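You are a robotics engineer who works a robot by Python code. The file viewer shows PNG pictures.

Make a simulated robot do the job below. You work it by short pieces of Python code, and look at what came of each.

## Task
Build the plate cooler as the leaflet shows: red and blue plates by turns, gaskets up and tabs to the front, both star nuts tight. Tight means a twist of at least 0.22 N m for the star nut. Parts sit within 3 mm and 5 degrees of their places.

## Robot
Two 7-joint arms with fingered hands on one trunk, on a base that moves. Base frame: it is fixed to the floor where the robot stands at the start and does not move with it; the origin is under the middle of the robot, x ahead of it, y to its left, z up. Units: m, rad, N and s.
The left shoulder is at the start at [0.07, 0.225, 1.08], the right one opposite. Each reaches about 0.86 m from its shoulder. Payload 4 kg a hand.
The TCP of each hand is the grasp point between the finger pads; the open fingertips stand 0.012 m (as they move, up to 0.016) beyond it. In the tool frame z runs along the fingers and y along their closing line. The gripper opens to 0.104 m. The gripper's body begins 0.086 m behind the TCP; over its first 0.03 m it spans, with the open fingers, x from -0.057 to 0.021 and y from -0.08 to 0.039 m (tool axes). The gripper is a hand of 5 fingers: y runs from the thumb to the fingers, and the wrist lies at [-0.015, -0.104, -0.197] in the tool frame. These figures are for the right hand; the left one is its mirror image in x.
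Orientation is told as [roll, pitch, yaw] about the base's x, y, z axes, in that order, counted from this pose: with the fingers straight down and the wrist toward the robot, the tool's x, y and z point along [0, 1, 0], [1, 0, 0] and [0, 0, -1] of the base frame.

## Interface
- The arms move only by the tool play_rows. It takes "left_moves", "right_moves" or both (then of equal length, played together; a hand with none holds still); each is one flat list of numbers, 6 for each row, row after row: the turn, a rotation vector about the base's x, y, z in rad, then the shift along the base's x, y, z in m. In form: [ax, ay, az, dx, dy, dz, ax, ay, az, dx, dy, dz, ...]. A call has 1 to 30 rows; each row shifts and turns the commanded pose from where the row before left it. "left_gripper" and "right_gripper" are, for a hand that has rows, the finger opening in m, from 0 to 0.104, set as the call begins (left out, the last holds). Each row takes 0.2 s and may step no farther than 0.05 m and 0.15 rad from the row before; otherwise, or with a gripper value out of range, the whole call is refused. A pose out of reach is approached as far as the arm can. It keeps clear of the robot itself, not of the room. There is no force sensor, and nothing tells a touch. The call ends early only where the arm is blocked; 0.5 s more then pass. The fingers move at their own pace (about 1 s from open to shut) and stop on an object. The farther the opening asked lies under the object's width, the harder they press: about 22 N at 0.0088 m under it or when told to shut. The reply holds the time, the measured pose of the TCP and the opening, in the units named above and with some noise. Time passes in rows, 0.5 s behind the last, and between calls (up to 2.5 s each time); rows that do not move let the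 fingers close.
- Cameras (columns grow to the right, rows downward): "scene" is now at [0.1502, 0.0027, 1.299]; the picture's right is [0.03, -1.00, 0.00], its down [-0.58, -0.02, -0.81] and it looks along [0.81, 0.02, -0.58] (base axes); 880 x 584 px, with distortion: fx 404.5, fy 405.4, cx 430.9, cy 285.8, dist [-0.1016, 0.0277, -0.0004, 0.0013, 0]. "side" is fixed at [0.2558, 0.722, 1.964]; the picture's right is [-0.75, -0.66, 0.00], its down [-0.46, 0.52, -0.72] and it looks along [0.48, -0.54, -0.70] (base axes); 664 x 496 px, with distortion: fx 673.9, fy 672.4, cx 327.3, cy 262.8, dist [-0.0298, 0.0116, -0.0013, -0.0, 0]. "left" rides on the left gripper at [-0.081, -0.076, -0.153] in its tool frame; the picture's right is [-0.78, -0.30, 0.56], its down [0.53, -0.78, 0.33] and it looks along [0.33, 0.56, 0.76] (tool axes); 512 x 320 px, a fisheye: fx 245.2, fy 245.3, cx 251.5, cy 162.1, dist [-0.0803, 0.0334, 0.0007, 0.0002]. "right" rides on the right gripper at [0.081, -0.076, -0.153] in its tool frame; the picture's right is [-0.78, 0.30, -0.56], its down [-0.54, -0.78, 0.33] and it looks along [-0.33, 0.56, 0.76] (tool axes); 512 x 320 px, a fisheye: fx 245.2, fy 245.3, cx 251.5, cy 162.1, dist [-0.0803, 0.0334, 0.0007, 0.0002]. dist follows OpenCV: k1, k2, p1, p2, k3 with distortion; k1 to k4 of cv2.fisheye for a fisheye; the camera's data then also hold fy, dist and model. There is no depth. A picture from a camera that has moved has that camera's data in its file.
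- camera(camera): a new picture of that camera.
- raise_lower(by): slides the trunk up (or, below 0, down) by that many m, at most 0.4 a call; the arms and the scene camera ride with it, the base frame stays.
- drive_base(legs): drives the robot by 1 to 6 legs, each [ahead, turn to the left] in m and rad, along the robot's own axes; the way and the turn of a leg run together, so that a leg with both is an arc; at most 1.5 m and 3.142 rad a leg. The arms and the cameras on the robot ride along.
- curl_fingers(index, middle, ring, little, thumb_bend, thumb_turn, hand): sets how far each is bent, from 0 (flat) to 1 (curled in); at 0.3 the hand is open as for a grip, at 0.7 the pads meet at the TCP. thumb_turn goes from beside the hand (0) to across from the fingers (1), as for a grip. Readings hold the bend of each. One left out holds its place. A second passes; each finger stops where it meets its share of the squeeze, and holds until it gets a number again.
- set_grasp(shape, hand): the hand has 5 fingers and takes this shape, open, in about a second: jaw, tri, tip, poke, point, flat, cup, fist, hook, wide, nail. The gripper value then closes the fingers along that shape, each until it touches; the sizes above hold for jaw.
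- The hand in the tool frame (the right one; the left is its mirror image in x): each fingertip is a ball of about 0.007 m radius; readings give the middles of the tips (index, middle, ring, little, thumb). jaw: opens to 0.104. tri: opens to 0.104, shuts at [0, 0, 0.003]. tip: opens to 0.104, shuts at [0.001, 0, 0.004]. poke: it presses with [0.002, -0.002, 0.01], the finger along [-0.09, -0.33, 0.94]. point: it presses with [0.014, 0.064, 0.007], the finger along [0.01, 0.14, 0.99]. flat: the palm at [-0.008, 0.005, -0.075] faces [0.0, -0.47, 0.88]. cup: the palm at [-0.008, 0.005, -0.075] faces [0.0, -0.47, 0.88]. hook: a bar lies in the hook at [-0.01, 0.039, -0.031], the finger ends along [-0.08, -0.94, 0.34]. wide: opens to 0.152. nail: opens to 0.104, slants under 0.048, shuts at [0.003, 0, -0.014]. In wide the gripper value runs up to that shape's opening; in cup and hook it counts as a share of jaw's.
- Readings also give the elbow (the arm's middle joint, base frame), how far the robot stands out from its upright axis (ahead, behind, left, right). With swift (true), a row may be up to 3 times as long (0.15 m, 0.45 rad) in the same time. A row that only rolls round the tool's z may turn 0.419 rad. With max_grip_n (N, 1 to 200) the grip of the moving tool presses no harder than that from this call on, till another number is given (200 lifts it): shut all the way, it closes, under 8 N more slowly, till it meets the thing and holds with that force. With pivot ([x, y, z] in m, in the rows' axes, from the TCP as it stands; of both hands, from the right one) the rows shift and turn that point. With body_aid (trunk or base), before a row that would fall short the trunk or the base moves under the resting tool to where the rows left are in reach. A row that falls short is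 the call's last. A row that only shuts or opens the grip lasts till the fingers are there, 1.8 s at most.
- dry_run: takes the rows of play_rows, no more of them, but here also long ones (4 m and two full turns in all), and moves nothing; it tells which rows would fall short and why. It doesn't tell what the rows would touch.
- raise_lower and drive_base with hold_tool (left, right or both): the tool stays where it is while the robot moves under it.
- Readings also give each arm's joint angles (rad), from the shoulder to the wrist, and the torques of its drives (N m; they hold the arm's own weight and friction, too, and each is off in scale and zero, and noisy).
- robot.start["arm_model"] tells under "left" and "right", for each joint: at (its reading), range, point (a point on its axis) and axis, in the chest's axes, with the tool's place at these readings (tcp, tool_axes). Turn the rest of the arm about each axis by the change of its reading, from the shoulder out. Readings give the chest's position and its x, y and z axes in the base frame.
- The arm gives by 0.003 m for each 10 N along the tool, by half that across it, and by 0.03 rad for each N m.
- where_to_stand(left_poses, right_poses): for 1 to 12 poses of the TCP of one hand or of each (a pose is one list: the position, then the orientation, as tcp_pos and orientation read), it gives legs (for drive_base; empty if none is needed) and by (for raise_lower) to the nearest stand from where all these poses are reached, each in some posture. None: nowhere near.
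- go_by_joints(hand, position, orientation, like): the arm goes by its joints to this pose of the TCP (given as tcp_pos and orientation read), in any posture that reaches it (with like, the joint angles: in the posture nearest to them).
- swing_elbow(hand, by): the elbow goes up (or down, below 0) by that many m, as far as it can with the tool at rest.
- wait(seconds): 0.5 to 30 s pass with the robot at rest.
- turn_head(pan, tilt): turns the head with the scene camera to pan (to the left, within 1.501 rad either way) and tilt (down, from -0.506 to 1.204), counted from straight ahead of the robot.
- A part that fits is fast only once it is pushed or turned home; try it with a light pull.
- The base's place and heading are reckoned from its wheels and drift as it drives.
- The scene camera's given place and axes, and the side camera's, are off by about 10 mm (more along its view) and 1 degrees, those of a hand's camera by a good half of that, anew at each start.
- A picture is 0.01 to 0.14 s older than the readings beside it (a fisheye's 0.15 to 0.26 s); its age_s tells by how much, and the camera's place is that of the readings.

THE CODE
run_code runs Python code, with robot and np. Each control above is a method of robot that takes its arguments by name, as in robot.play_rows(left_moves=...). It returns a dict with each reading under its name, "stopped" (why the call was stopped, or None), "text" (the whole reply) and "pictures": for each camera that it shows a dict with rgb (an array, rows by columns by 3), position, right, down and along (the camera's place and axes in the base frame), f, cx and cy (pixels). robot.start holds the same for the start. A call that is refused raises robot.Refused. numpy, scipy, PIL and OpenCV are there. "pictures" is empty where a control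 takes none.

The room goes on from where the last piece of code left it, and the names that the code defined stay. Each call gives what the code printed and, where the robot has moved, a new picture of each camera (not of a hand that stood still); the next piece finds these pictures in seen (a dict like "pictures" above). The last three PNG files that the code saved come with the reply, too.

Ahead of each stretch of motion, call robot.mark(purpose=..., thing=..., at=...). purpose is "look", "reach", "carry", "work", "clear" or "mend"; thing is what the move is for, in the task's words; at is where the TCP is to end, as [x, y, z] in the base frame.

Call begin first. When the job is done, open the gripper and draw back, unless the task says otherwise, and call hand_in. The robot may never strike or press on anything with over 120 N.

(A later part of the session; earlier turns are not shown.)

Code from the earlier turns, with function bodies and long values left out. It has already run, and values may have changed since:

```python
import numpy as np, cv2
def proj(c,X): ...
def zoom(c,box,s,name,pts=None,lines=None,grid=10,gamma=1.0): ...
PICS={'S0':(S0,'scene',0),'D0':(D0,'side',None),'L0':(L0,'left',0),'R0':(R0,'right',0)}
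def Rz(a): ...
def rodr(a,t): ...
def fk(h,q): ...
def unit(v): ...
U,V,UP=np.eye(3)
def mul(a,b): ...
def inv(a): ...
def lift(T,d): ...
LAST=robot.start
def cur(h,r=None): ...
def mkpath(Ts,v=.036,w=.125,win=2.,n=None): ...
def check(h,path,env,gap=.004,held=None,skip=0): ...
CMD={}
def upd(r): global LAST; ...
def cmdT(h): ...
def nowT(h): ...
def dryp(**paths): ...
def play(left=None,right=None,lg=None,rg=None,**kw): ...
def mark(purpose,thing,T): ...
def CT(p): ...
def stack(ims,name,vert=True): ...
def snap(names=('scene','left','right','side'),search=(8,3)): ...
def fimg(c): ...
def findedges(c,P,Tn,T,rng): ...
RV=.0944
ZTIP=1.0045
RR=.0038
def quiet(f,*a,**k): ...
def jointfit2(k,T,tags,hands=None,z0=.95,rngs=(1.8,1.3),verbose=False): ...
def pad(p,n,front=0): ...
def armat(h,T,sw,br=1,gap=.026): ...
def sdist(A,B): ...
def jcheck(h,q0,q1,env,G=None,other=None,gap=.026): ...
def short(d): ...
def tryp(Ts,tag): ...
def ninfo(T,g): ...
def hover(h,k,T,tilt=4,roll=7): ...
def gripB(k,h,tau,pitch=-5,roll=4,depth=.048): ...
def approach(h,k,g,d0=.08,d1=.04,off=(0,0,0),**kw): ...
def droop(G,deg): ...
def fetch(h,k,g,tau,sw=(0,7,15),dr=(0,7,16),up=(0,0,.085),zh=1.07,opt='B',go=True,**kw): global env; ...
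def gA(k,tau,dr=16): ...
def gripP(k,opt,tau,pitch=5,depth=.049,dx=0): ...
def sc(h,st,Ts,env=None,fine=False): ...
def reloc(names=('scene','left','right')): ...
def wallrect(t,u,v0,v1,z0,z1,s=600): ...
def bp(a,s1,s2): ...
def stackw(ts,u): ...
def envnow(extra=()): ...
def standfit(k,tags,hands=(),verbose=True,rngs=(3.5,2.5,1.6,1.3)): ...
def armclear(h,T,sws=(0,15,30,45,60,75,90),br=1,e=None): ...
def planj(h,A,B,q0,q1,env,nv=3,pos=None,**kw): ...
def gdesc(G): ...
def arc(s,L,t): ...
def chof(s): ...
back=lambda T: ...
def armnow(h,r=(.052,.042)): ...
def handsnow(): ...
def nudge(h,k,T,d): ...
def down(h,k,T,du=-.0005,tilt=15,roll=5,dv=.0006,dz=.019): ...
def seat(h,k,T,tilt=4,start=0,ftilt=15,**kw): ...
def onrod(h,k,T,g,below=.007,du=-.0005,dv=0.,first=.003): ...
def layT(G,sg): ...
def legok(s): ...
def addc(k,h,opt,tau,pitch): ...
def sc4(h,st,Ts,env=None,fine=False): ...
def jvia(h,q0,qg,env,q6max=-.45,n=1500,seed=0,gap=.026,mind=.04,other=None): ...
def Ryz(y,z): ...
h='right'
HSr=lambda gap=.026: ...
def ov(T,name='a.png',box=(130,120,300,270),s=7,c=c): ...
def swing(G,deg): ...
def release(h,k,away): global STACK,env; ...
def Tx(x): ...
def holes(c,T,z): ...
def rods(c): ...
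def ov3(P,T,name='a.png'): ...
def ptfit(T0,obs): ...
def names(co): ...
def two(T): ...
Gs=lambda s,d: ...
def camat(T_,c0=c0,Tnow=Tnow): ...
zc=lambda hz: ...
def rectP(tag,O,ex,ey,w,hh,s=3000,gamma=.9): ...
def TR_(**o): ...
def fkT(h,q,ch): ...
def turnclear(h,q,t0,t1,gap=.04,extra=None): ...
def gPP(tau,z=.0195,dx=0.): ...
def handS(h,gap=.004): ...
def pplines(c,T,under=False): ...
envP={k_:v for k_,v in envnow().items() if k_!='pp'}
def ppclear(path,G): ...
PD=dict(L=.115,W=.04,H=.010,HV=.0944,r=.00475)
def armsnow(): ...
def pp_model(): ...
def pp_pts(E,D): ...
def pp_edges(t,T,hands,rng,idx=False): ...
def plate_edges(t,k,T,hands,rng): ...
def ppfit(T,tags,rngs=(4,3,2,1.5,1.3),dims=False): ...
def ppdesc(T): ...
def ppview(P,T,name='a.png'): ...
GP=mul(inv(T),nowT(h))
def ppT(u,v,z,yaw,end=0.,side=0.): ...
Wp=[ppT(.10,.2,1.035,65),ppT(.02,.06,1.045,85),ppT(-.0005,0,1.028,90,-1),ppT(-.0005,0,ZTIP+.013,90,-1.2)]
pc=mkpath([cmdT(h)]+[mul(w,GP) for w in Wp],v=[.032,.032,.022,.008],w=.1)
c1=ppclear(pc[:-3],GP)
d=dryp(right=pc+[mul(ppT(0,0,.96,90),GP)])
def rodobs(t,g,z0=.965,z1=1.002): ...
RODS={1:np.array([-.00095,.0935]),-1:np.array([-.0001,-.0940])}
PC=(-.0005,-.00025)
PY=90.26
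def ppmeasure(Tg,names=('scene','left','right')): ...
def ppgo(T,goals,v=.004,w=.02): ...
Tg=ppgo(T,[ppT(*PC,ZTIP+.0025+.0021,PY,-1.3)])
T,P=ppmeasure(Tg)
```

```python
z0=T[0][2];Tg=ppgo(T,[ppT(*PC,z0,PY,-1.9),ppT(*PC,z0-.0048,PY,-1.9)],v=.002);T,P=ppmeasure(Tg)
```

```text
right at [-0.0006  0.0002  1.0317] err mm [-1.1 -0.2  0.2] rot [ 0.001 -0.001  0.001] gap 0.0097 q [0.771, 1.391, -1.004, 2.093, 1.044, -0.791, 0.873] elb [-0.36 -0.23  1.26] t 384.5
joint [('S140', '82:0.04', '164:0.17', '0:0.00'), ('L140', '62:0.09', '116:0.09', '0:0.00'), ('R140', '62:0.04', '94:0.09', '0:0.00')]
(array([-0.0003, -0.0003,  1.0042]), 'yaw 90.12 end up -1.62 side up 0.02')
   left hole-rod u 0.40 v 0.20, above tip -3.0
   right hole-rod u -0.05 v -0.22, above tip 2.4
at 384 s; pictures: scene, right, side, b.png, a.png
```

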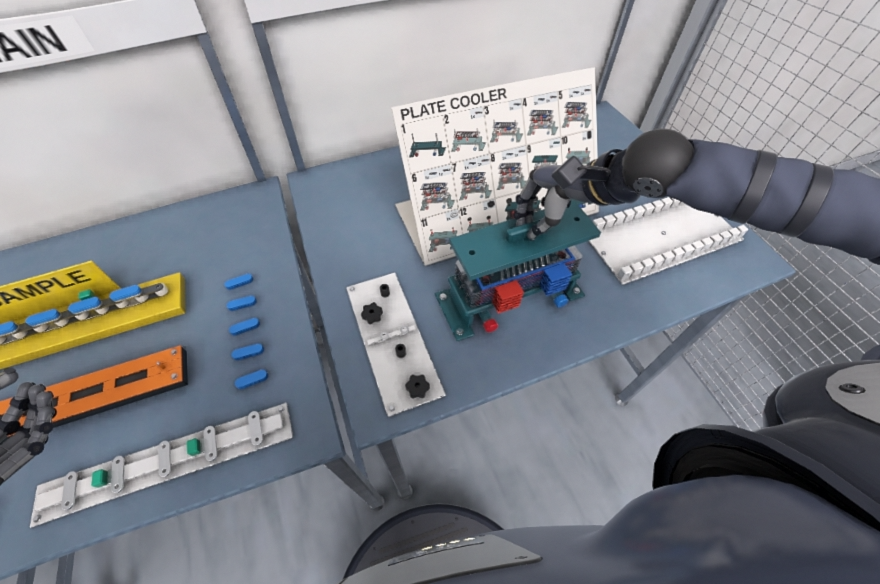

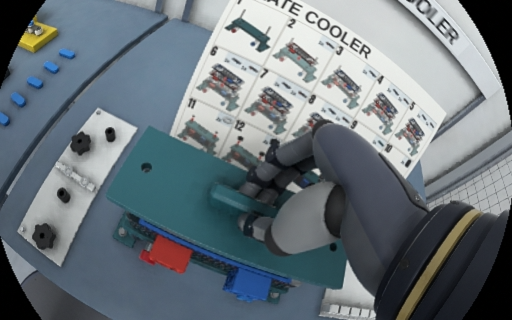

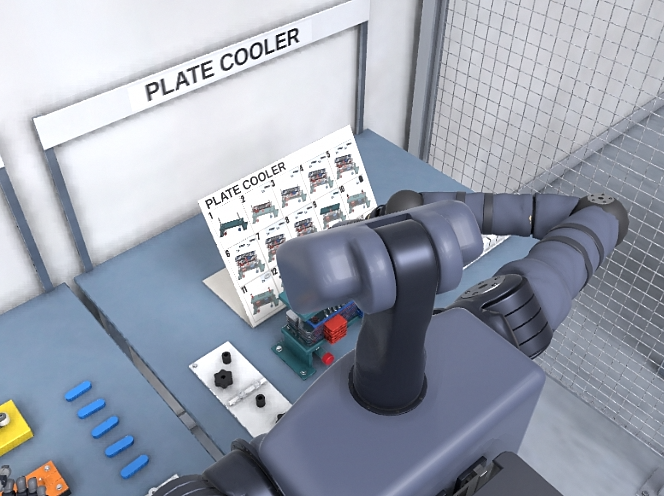

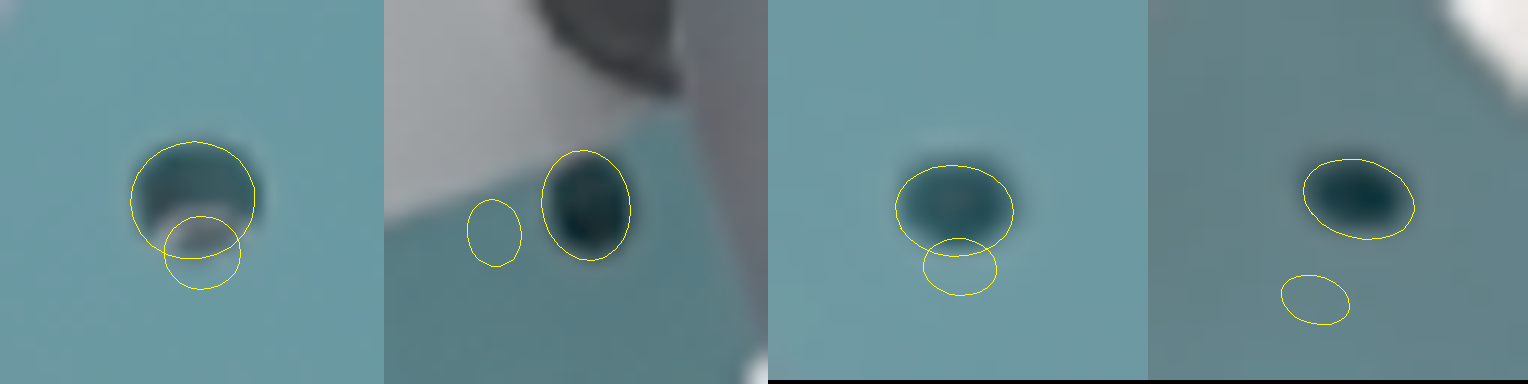

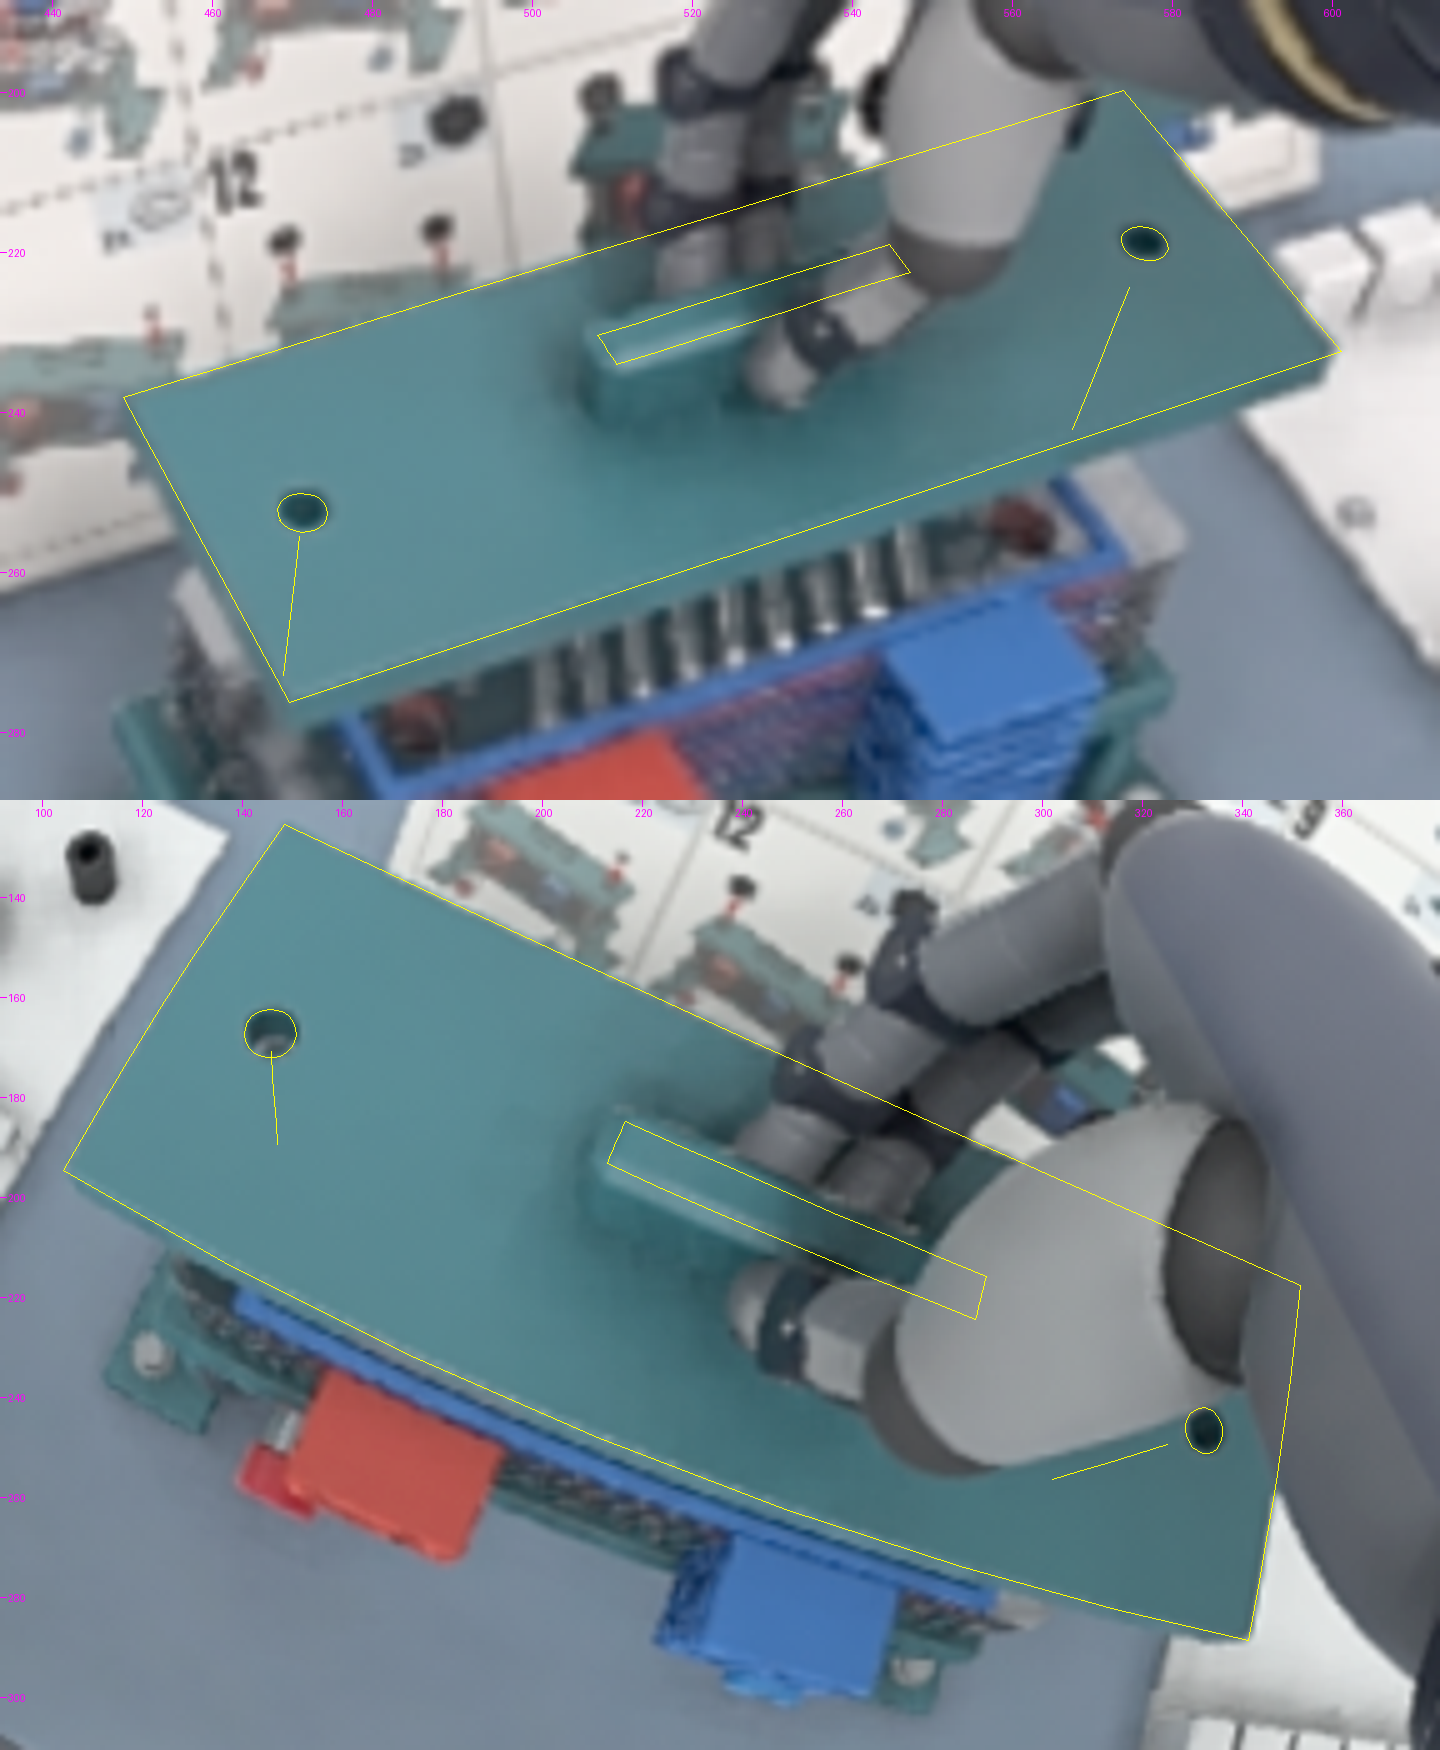

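```python
Tg=ppgo(T,[ppT(*PC,1.000,PY,-1.0),ppT(*PC,.991,PY,0)],v=.003);T,P=ppmeasure(Tg);print(LAST['right_joint torques'])
```

```text
right at [-0.0002 -0.0002  1.019 ] err mm [-0.5  0.2  0.7] rot [ 0.001  0.002 -0.004] gap 0.0095 q [0.742, 1.389, -1.016, 2.066, 1.051, -0.731, 0.864] elb [-0.37 -0.23  1.26] t 385.9
joint [('S141', '84:0.04', '164:0.17', '0:0.00'), ('L141', '64:0.10', '116:0.12', '0:0.00'), ('R141', '66:0.05', '94:0.14', '0:0.00')]
(array([-0.0006,  0.0006,  0.9914]), 'yaw 89.72 end up -0.21 side up -0.72')
   left hole-rod u 0.82 v 1.06, above tip -13.4
   right hole-rod u -0.94 v 0.57, above tip -12.7
[6.85, 6.96, 10.2, 2.96, -0.06, 1.43, 0.15]
at 386 s; pictures: scene, right, side, b.png, a.png
```

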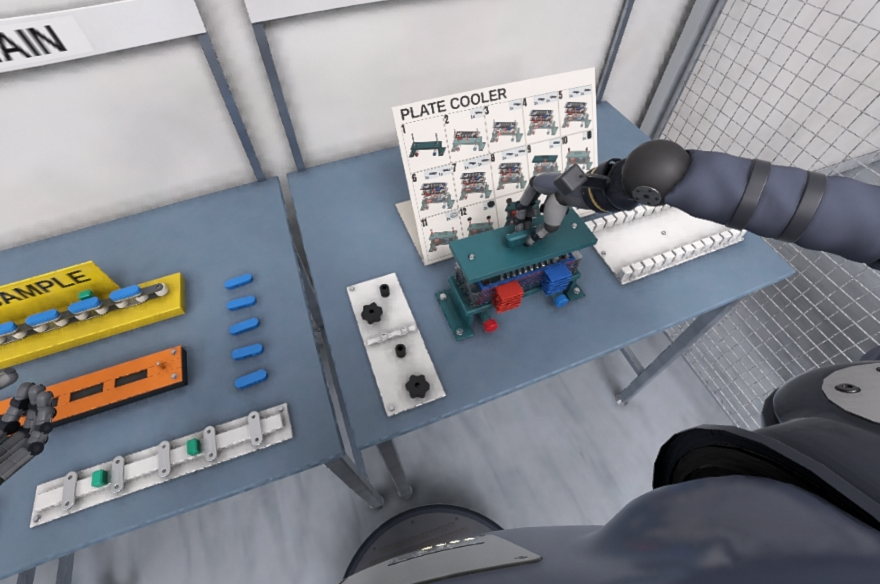

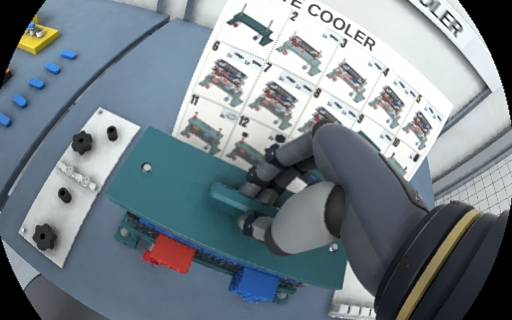

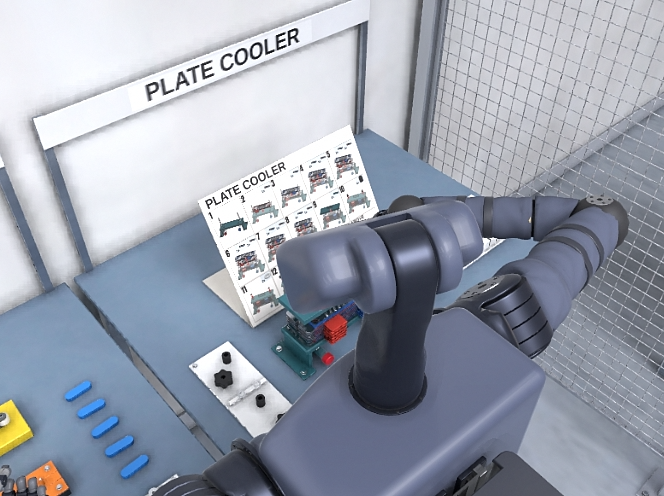

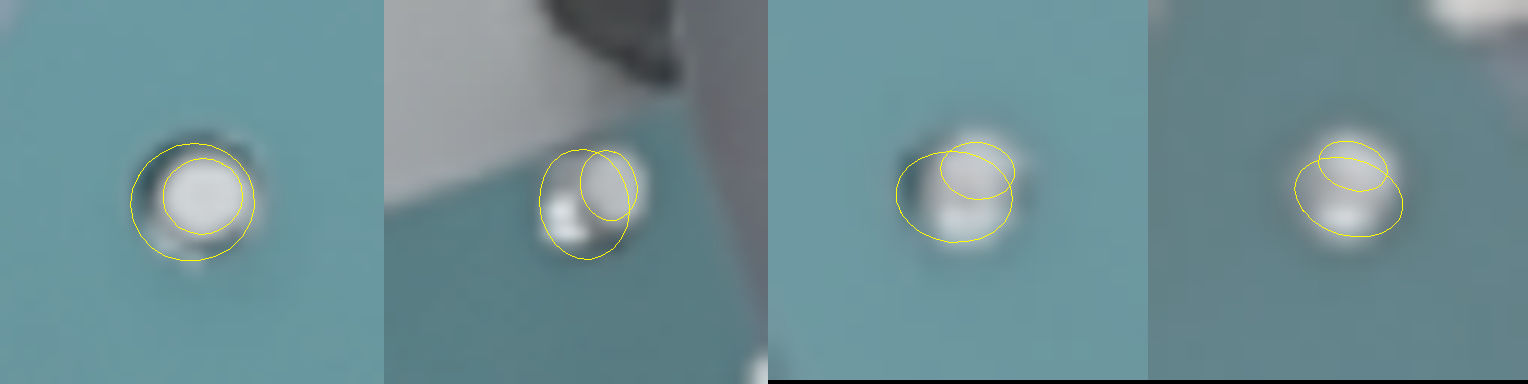

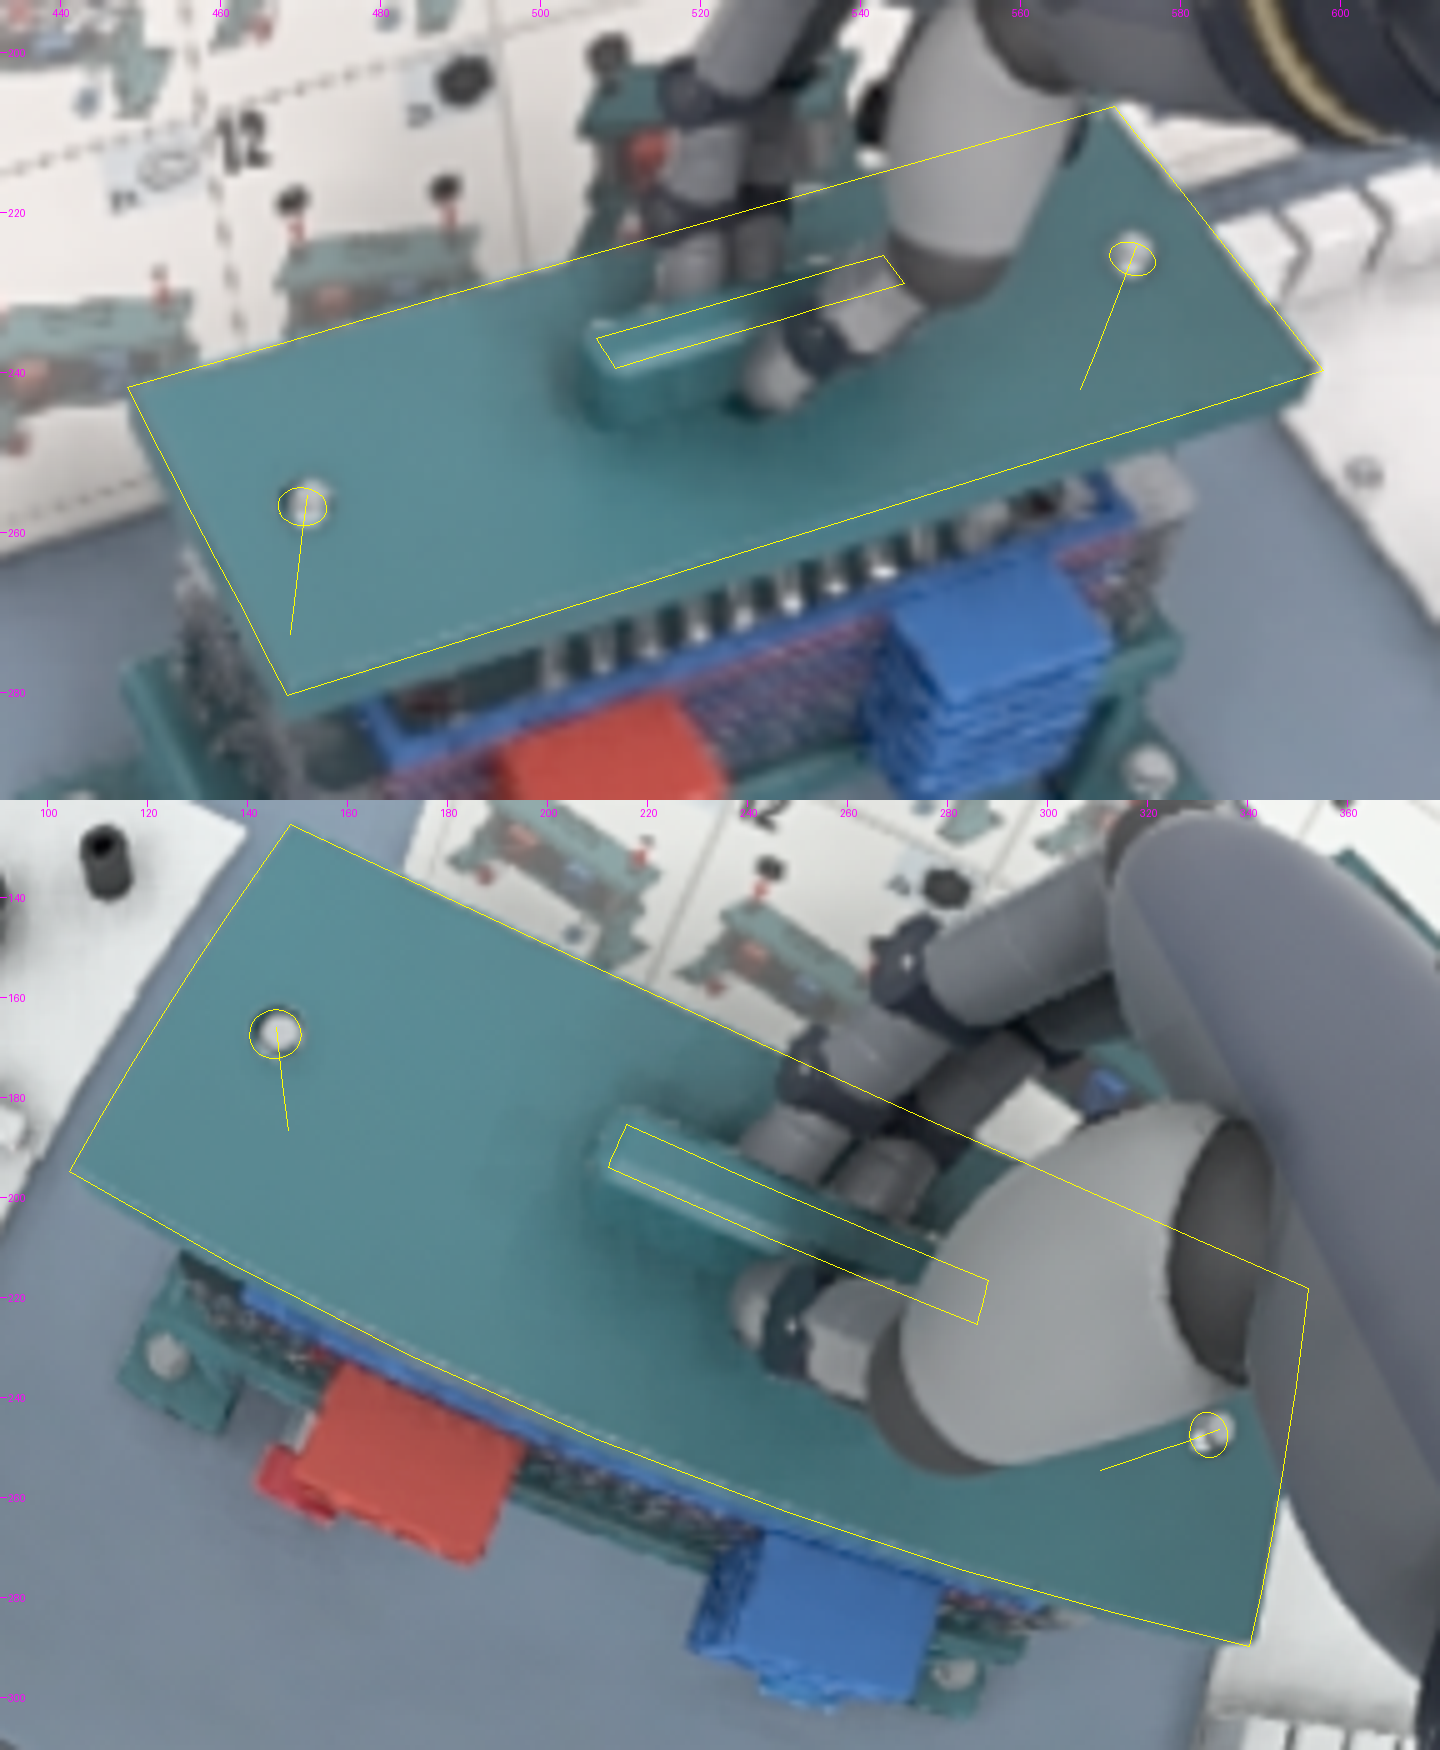

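```python
Tg=ppgo(T,[ppT(-.0005,0,.984,90.1,0),ppT(-.0005,0,.964,90.1,0),ppT(-.0005,0,.9588,90.1,0)],v=[.005,.007,.003]);T,P=ppmeasure(Tg);print(LAST['right_joint torques'])
```

```text
OFF PATH time_s: 387.7
left_tcp_pos: [0.8658, 0.6659, 1.1048]
left_orientation: [0.707, 1.429, 3.12]
left_finger_gap: 0.0101
left_shape: jaw
left_bend: [0.65, 0.65, 0.66, 0.66, 0.66, 1.0]
left_fingertips: [[-0.0057, 0.0124, 0.004], [0.0103, 0.0129, 0.0042], [0.0292, 0.0133, 0.0], [0.0412, 0.0161, -0.0138], [0.0004, -0.0131, 0.003]]
left_joint angles: [-0.536, 0.738, 0.757, 2.293, -1.689, 1.321, -0.396]
left_joint torques: [1.52, 7.37, 4.18, 4.34, 0.58, -1.07, 0.16]
left_elbow: [0.4502, 0.8343, 1.1025]
right_tcp_pos: [0.8424, -0.0055, 1.0184]
right_orientation: [0.289, -0.037, -0.131]
right_finger_gap: 
right at [ 0.0005 -0.0015  1.0138] err mm [-0.3 -0.4 28.2] rot [ 0.003 -0.035  0.002] gap 0.0104 q [0.723, 1.375, -1.019, 2.03, 1.051, -0.686, 0.833] elb [-0.37 -0.23  1.26] t 387.7
Traceback (most recent call last):
  File "code257", line 1, in <module>
    Tg=ppgo(T,[ppT(-.0005,0,.984,90.1,0),ppT(-.0005,0,.964,90.1,0),ppT(-.0005,0,.9588,90.1,0)],v=[.005,.007,.003]);T,P=ppmeasure(Tg);print(LAST['right_joint torques'])
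  File "code254", line 15, in ppgo
    play(right=p);return goals[-1]
    ~~~~^^^^^^^^^
RuntimeError: stopped
at 388 s; pictures: scene, right, left, side
```

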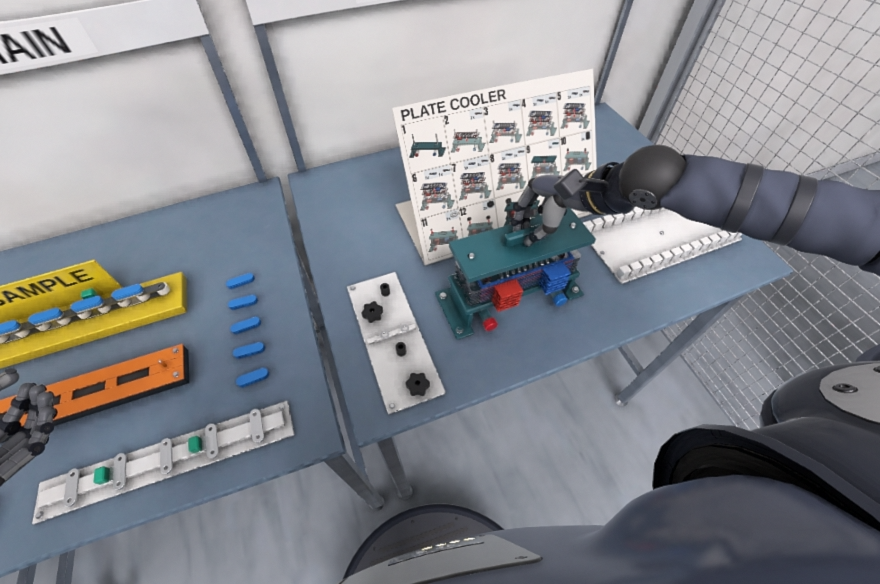

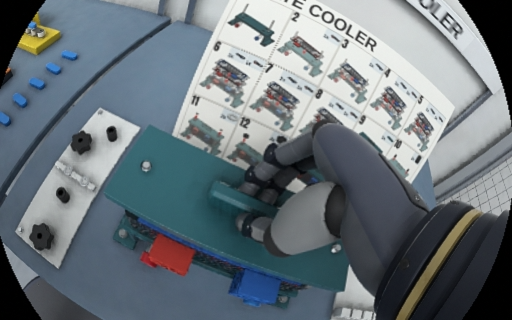

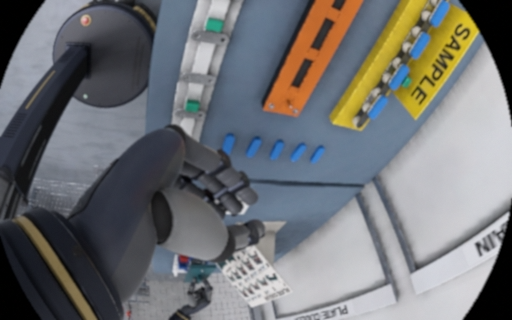

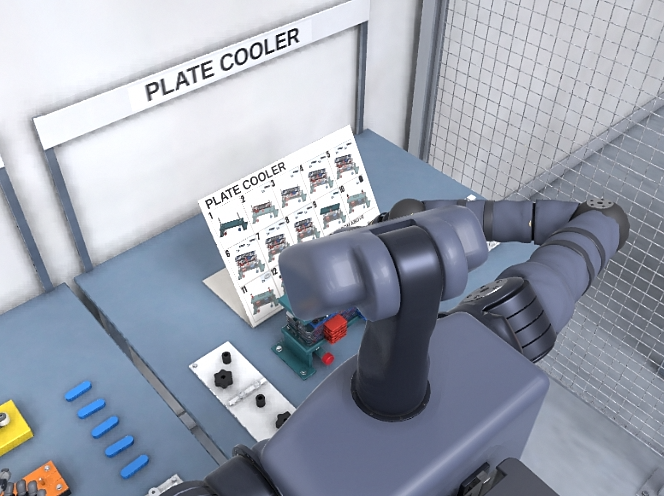

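```python
t_=LAST['text'];print(t_[t_.find('right_tcp_pos'):][:2500]);print(LAST['stopped'])
print(cmdT(h)[0],nowT(h)[0])
T,P=ppmeasure(ppT(0,0,.989,90,0))
```

```text
right_tcp_pos: [0.8424, -0.0055, 1.0184]
right_orientation: [0.289, -0.037, -0.131]
right_finger_gap: 0.0104
right_shape: tri
right_bend: [0.68, 0.7, 1.0, 1.0, 0.66, 1.0]
right_fingertips: [[0.009, 0.0098, 0.0035], [-0.0094, 0.0096, 0.0007], [-0.0242, -0.004, -0.0663], [-0.0367, -0.0062, -0.0691], [-0.0003, -0.0125, 0.0026]]
right_joint angles: [0.723, 1.375, -1.019, 2.03, 1.051, -0.686, 0.833]
right_joint torques: [-5.67, 1.99, -9.12, -1.71, 0.01, -2.77, -0.3]
right_elbow: [0.4488, -0.1822, 1.2597]
right joints allow a turn about the tool's z of: [2.443, -0.175]
trunk travel left (down, up): [-0.807, 0.133]
robot x, y, heading: [0.4147, 0.3776, -0.174]
stands out: [0.542, 0.27, 0.536, 0.614]
chest position: [0.4059, 0.3797, 1.3121]
chest axes: [[0.9858, -0.168, 0.005], [0.1681, 0.9858, -0.0019], [-0.0046, 0.0027, 1.0]]
head pan, tilt: [-0.319, 0.949]
None
[ 0.0005 -0.0015  1.0138] [ 0.0005 -0.0015  1.0138]
joint [('S142', '86:0.04', '164:0.15', '0:0.00'), ('L142', '64:0.10', '113:0.17', '0:0.00'), ('R142', '66:0.04', '94:0.09', '0:0.00')]
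(array([-0.0003, -0.0002,  0.9895]), 'yaw 90.08 end up 0.37 side up 0.18')
   left hole-rod u 0.51 v 0.34, above tip -14.4
   right hole-rod u -0.07 v -0.15, above tip -15.6
at 388 s; pictures: b.png, a.png
```

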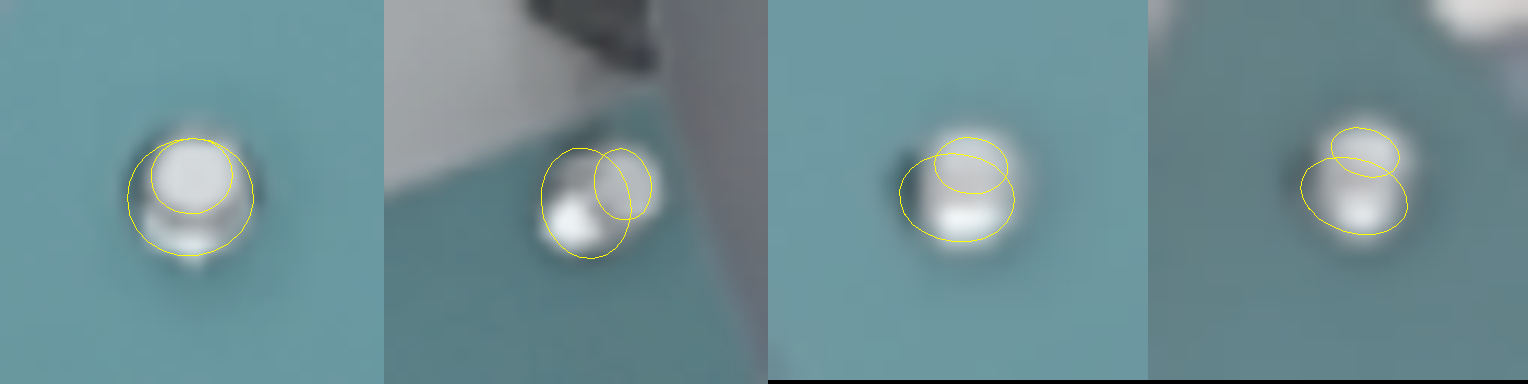

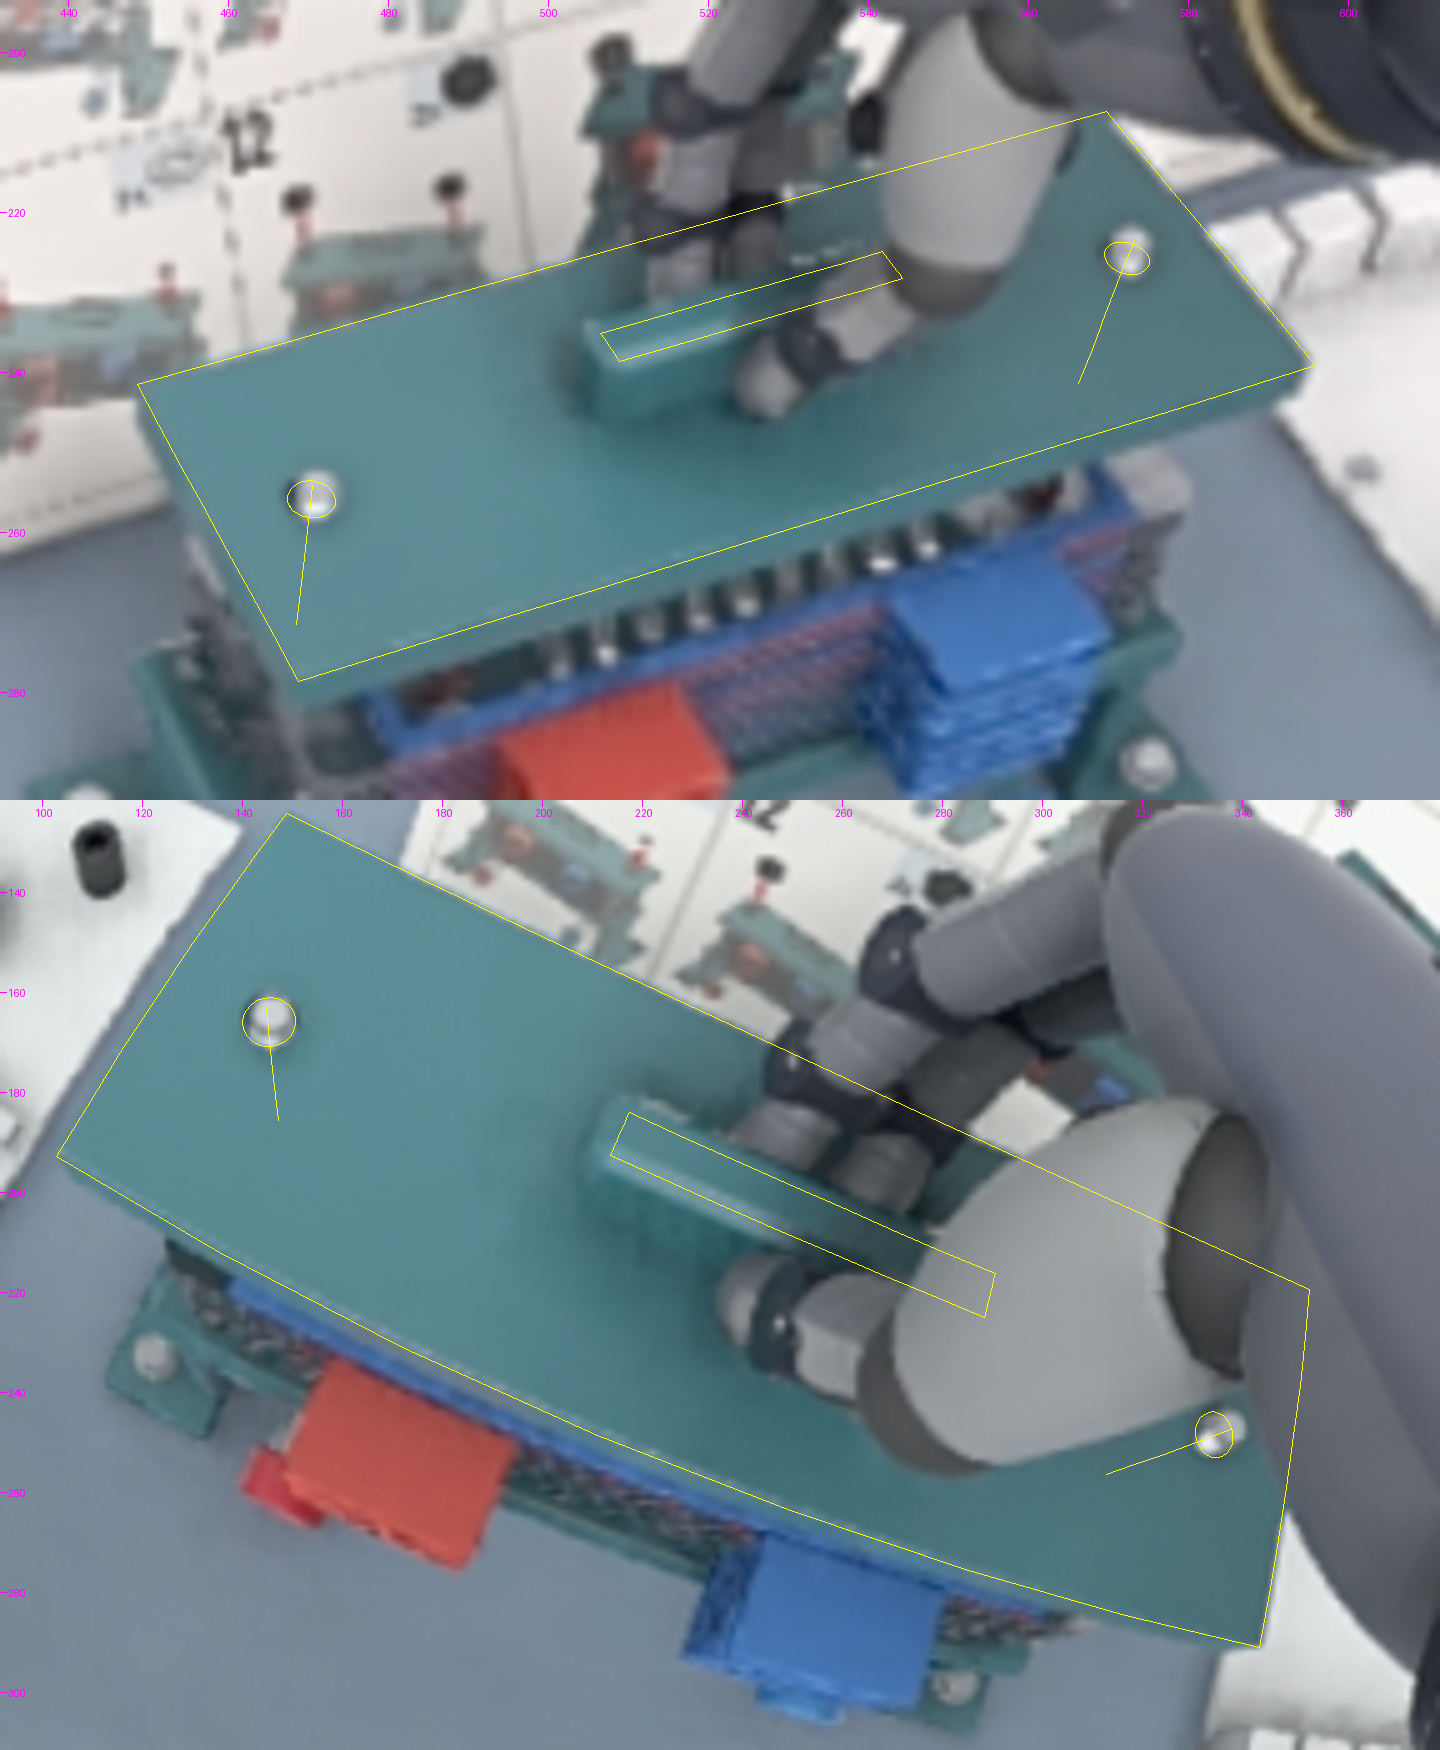

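```python
def jacF(h,q,tq):
    p,R,Pj,Aj=fk(h,q);J=np.array([np.r_[np.cross(Aj[i],p-Pj[i]),Aj[i]] for i in range(7)]);return J
try:
    J=jacF(h,LAST['right_joint angles'],None);dt_=np.array(LAST['right_joint torques'])-np.array([6.85,6.96,10.2,2.96,-0.06,1.43,0.15]);print('wrench',np.linalg.lstsq(J,dt_,rcond=None)[0].round(1))
except Exception as e: print(e)
mark('mend','pressure plate',lift(nowT(h),[0,0,.004]))
r=robot.play_rows(right_moves=[0,0,0,0,0,.006]*2);upd(r);print(r['right_joint torques'],nowT(h)[0],r['chest position'],r['stopped'])
```

```text
wrench [ 12.2   4.1 -40.8  -0.6   2.1   1. ]
[-0.5, 4.78, -0.9, 0.12, -0.02, -1.49, -0.23] [ 0.0006 -0.0016  1.0141] [0.4088, 0.378, 1.3126] None
at 388 s; pictures: scene, side
```

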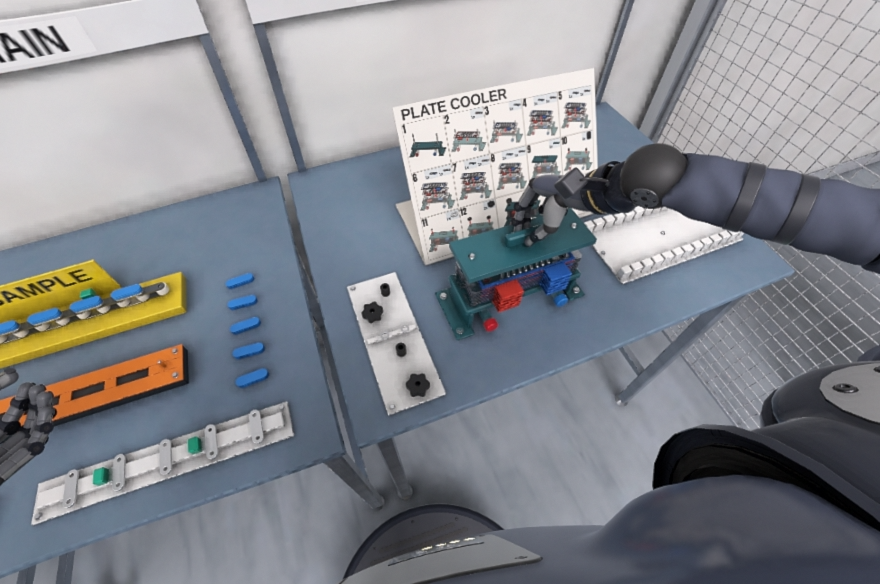

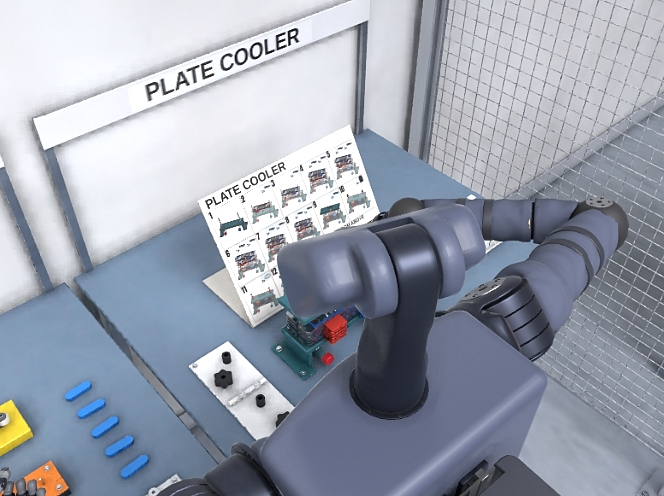

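```python
r=robot.play_rows(right_moves=[0,0,0,0,0,.0065]*3);upd(r);CMD[h]=cur(h);print(r['right_joint torques'],nowT(h)[0],r['chest position'],r['right_fingertips'])
T,P=ppmeasure(ppT(0,0,.992,90,0))
```

```text
[6.9, 6.65, 10.26, 2.6, -0.18, 1.19, 0.12] [-0.0006 -0.0021  1.0183] [0.4121, 0.376, 1.3112] [[0.0089, 0.0107, 0.0037], [-0.0095, 0.011, 0.0022], [-0.0242, -0.004, -0.0663], [-0.0367, -0.0062, -0.0691], [-0.0003, -0.0125, 0.0026]]
joint [('S143', '82:0.04', '166:0.15', '0:0.00'), ('L143', '62:0.12', '115:0.08', '0:0.00'), ('R143', '62:0.05', '93:0.14', '0:0.00')]
(array([-0.0014, -0.0004,  0.9918]), 'yaw 90.26 end up 1.30 side up 1.25')
   left hole-rod u -0.87 v 0.08, above tip -10.6
   right hole-rod u -0.88 v -0.37, above tip -14.8
at 390 s; pictures: scene, right, side, b.png, a.png
```

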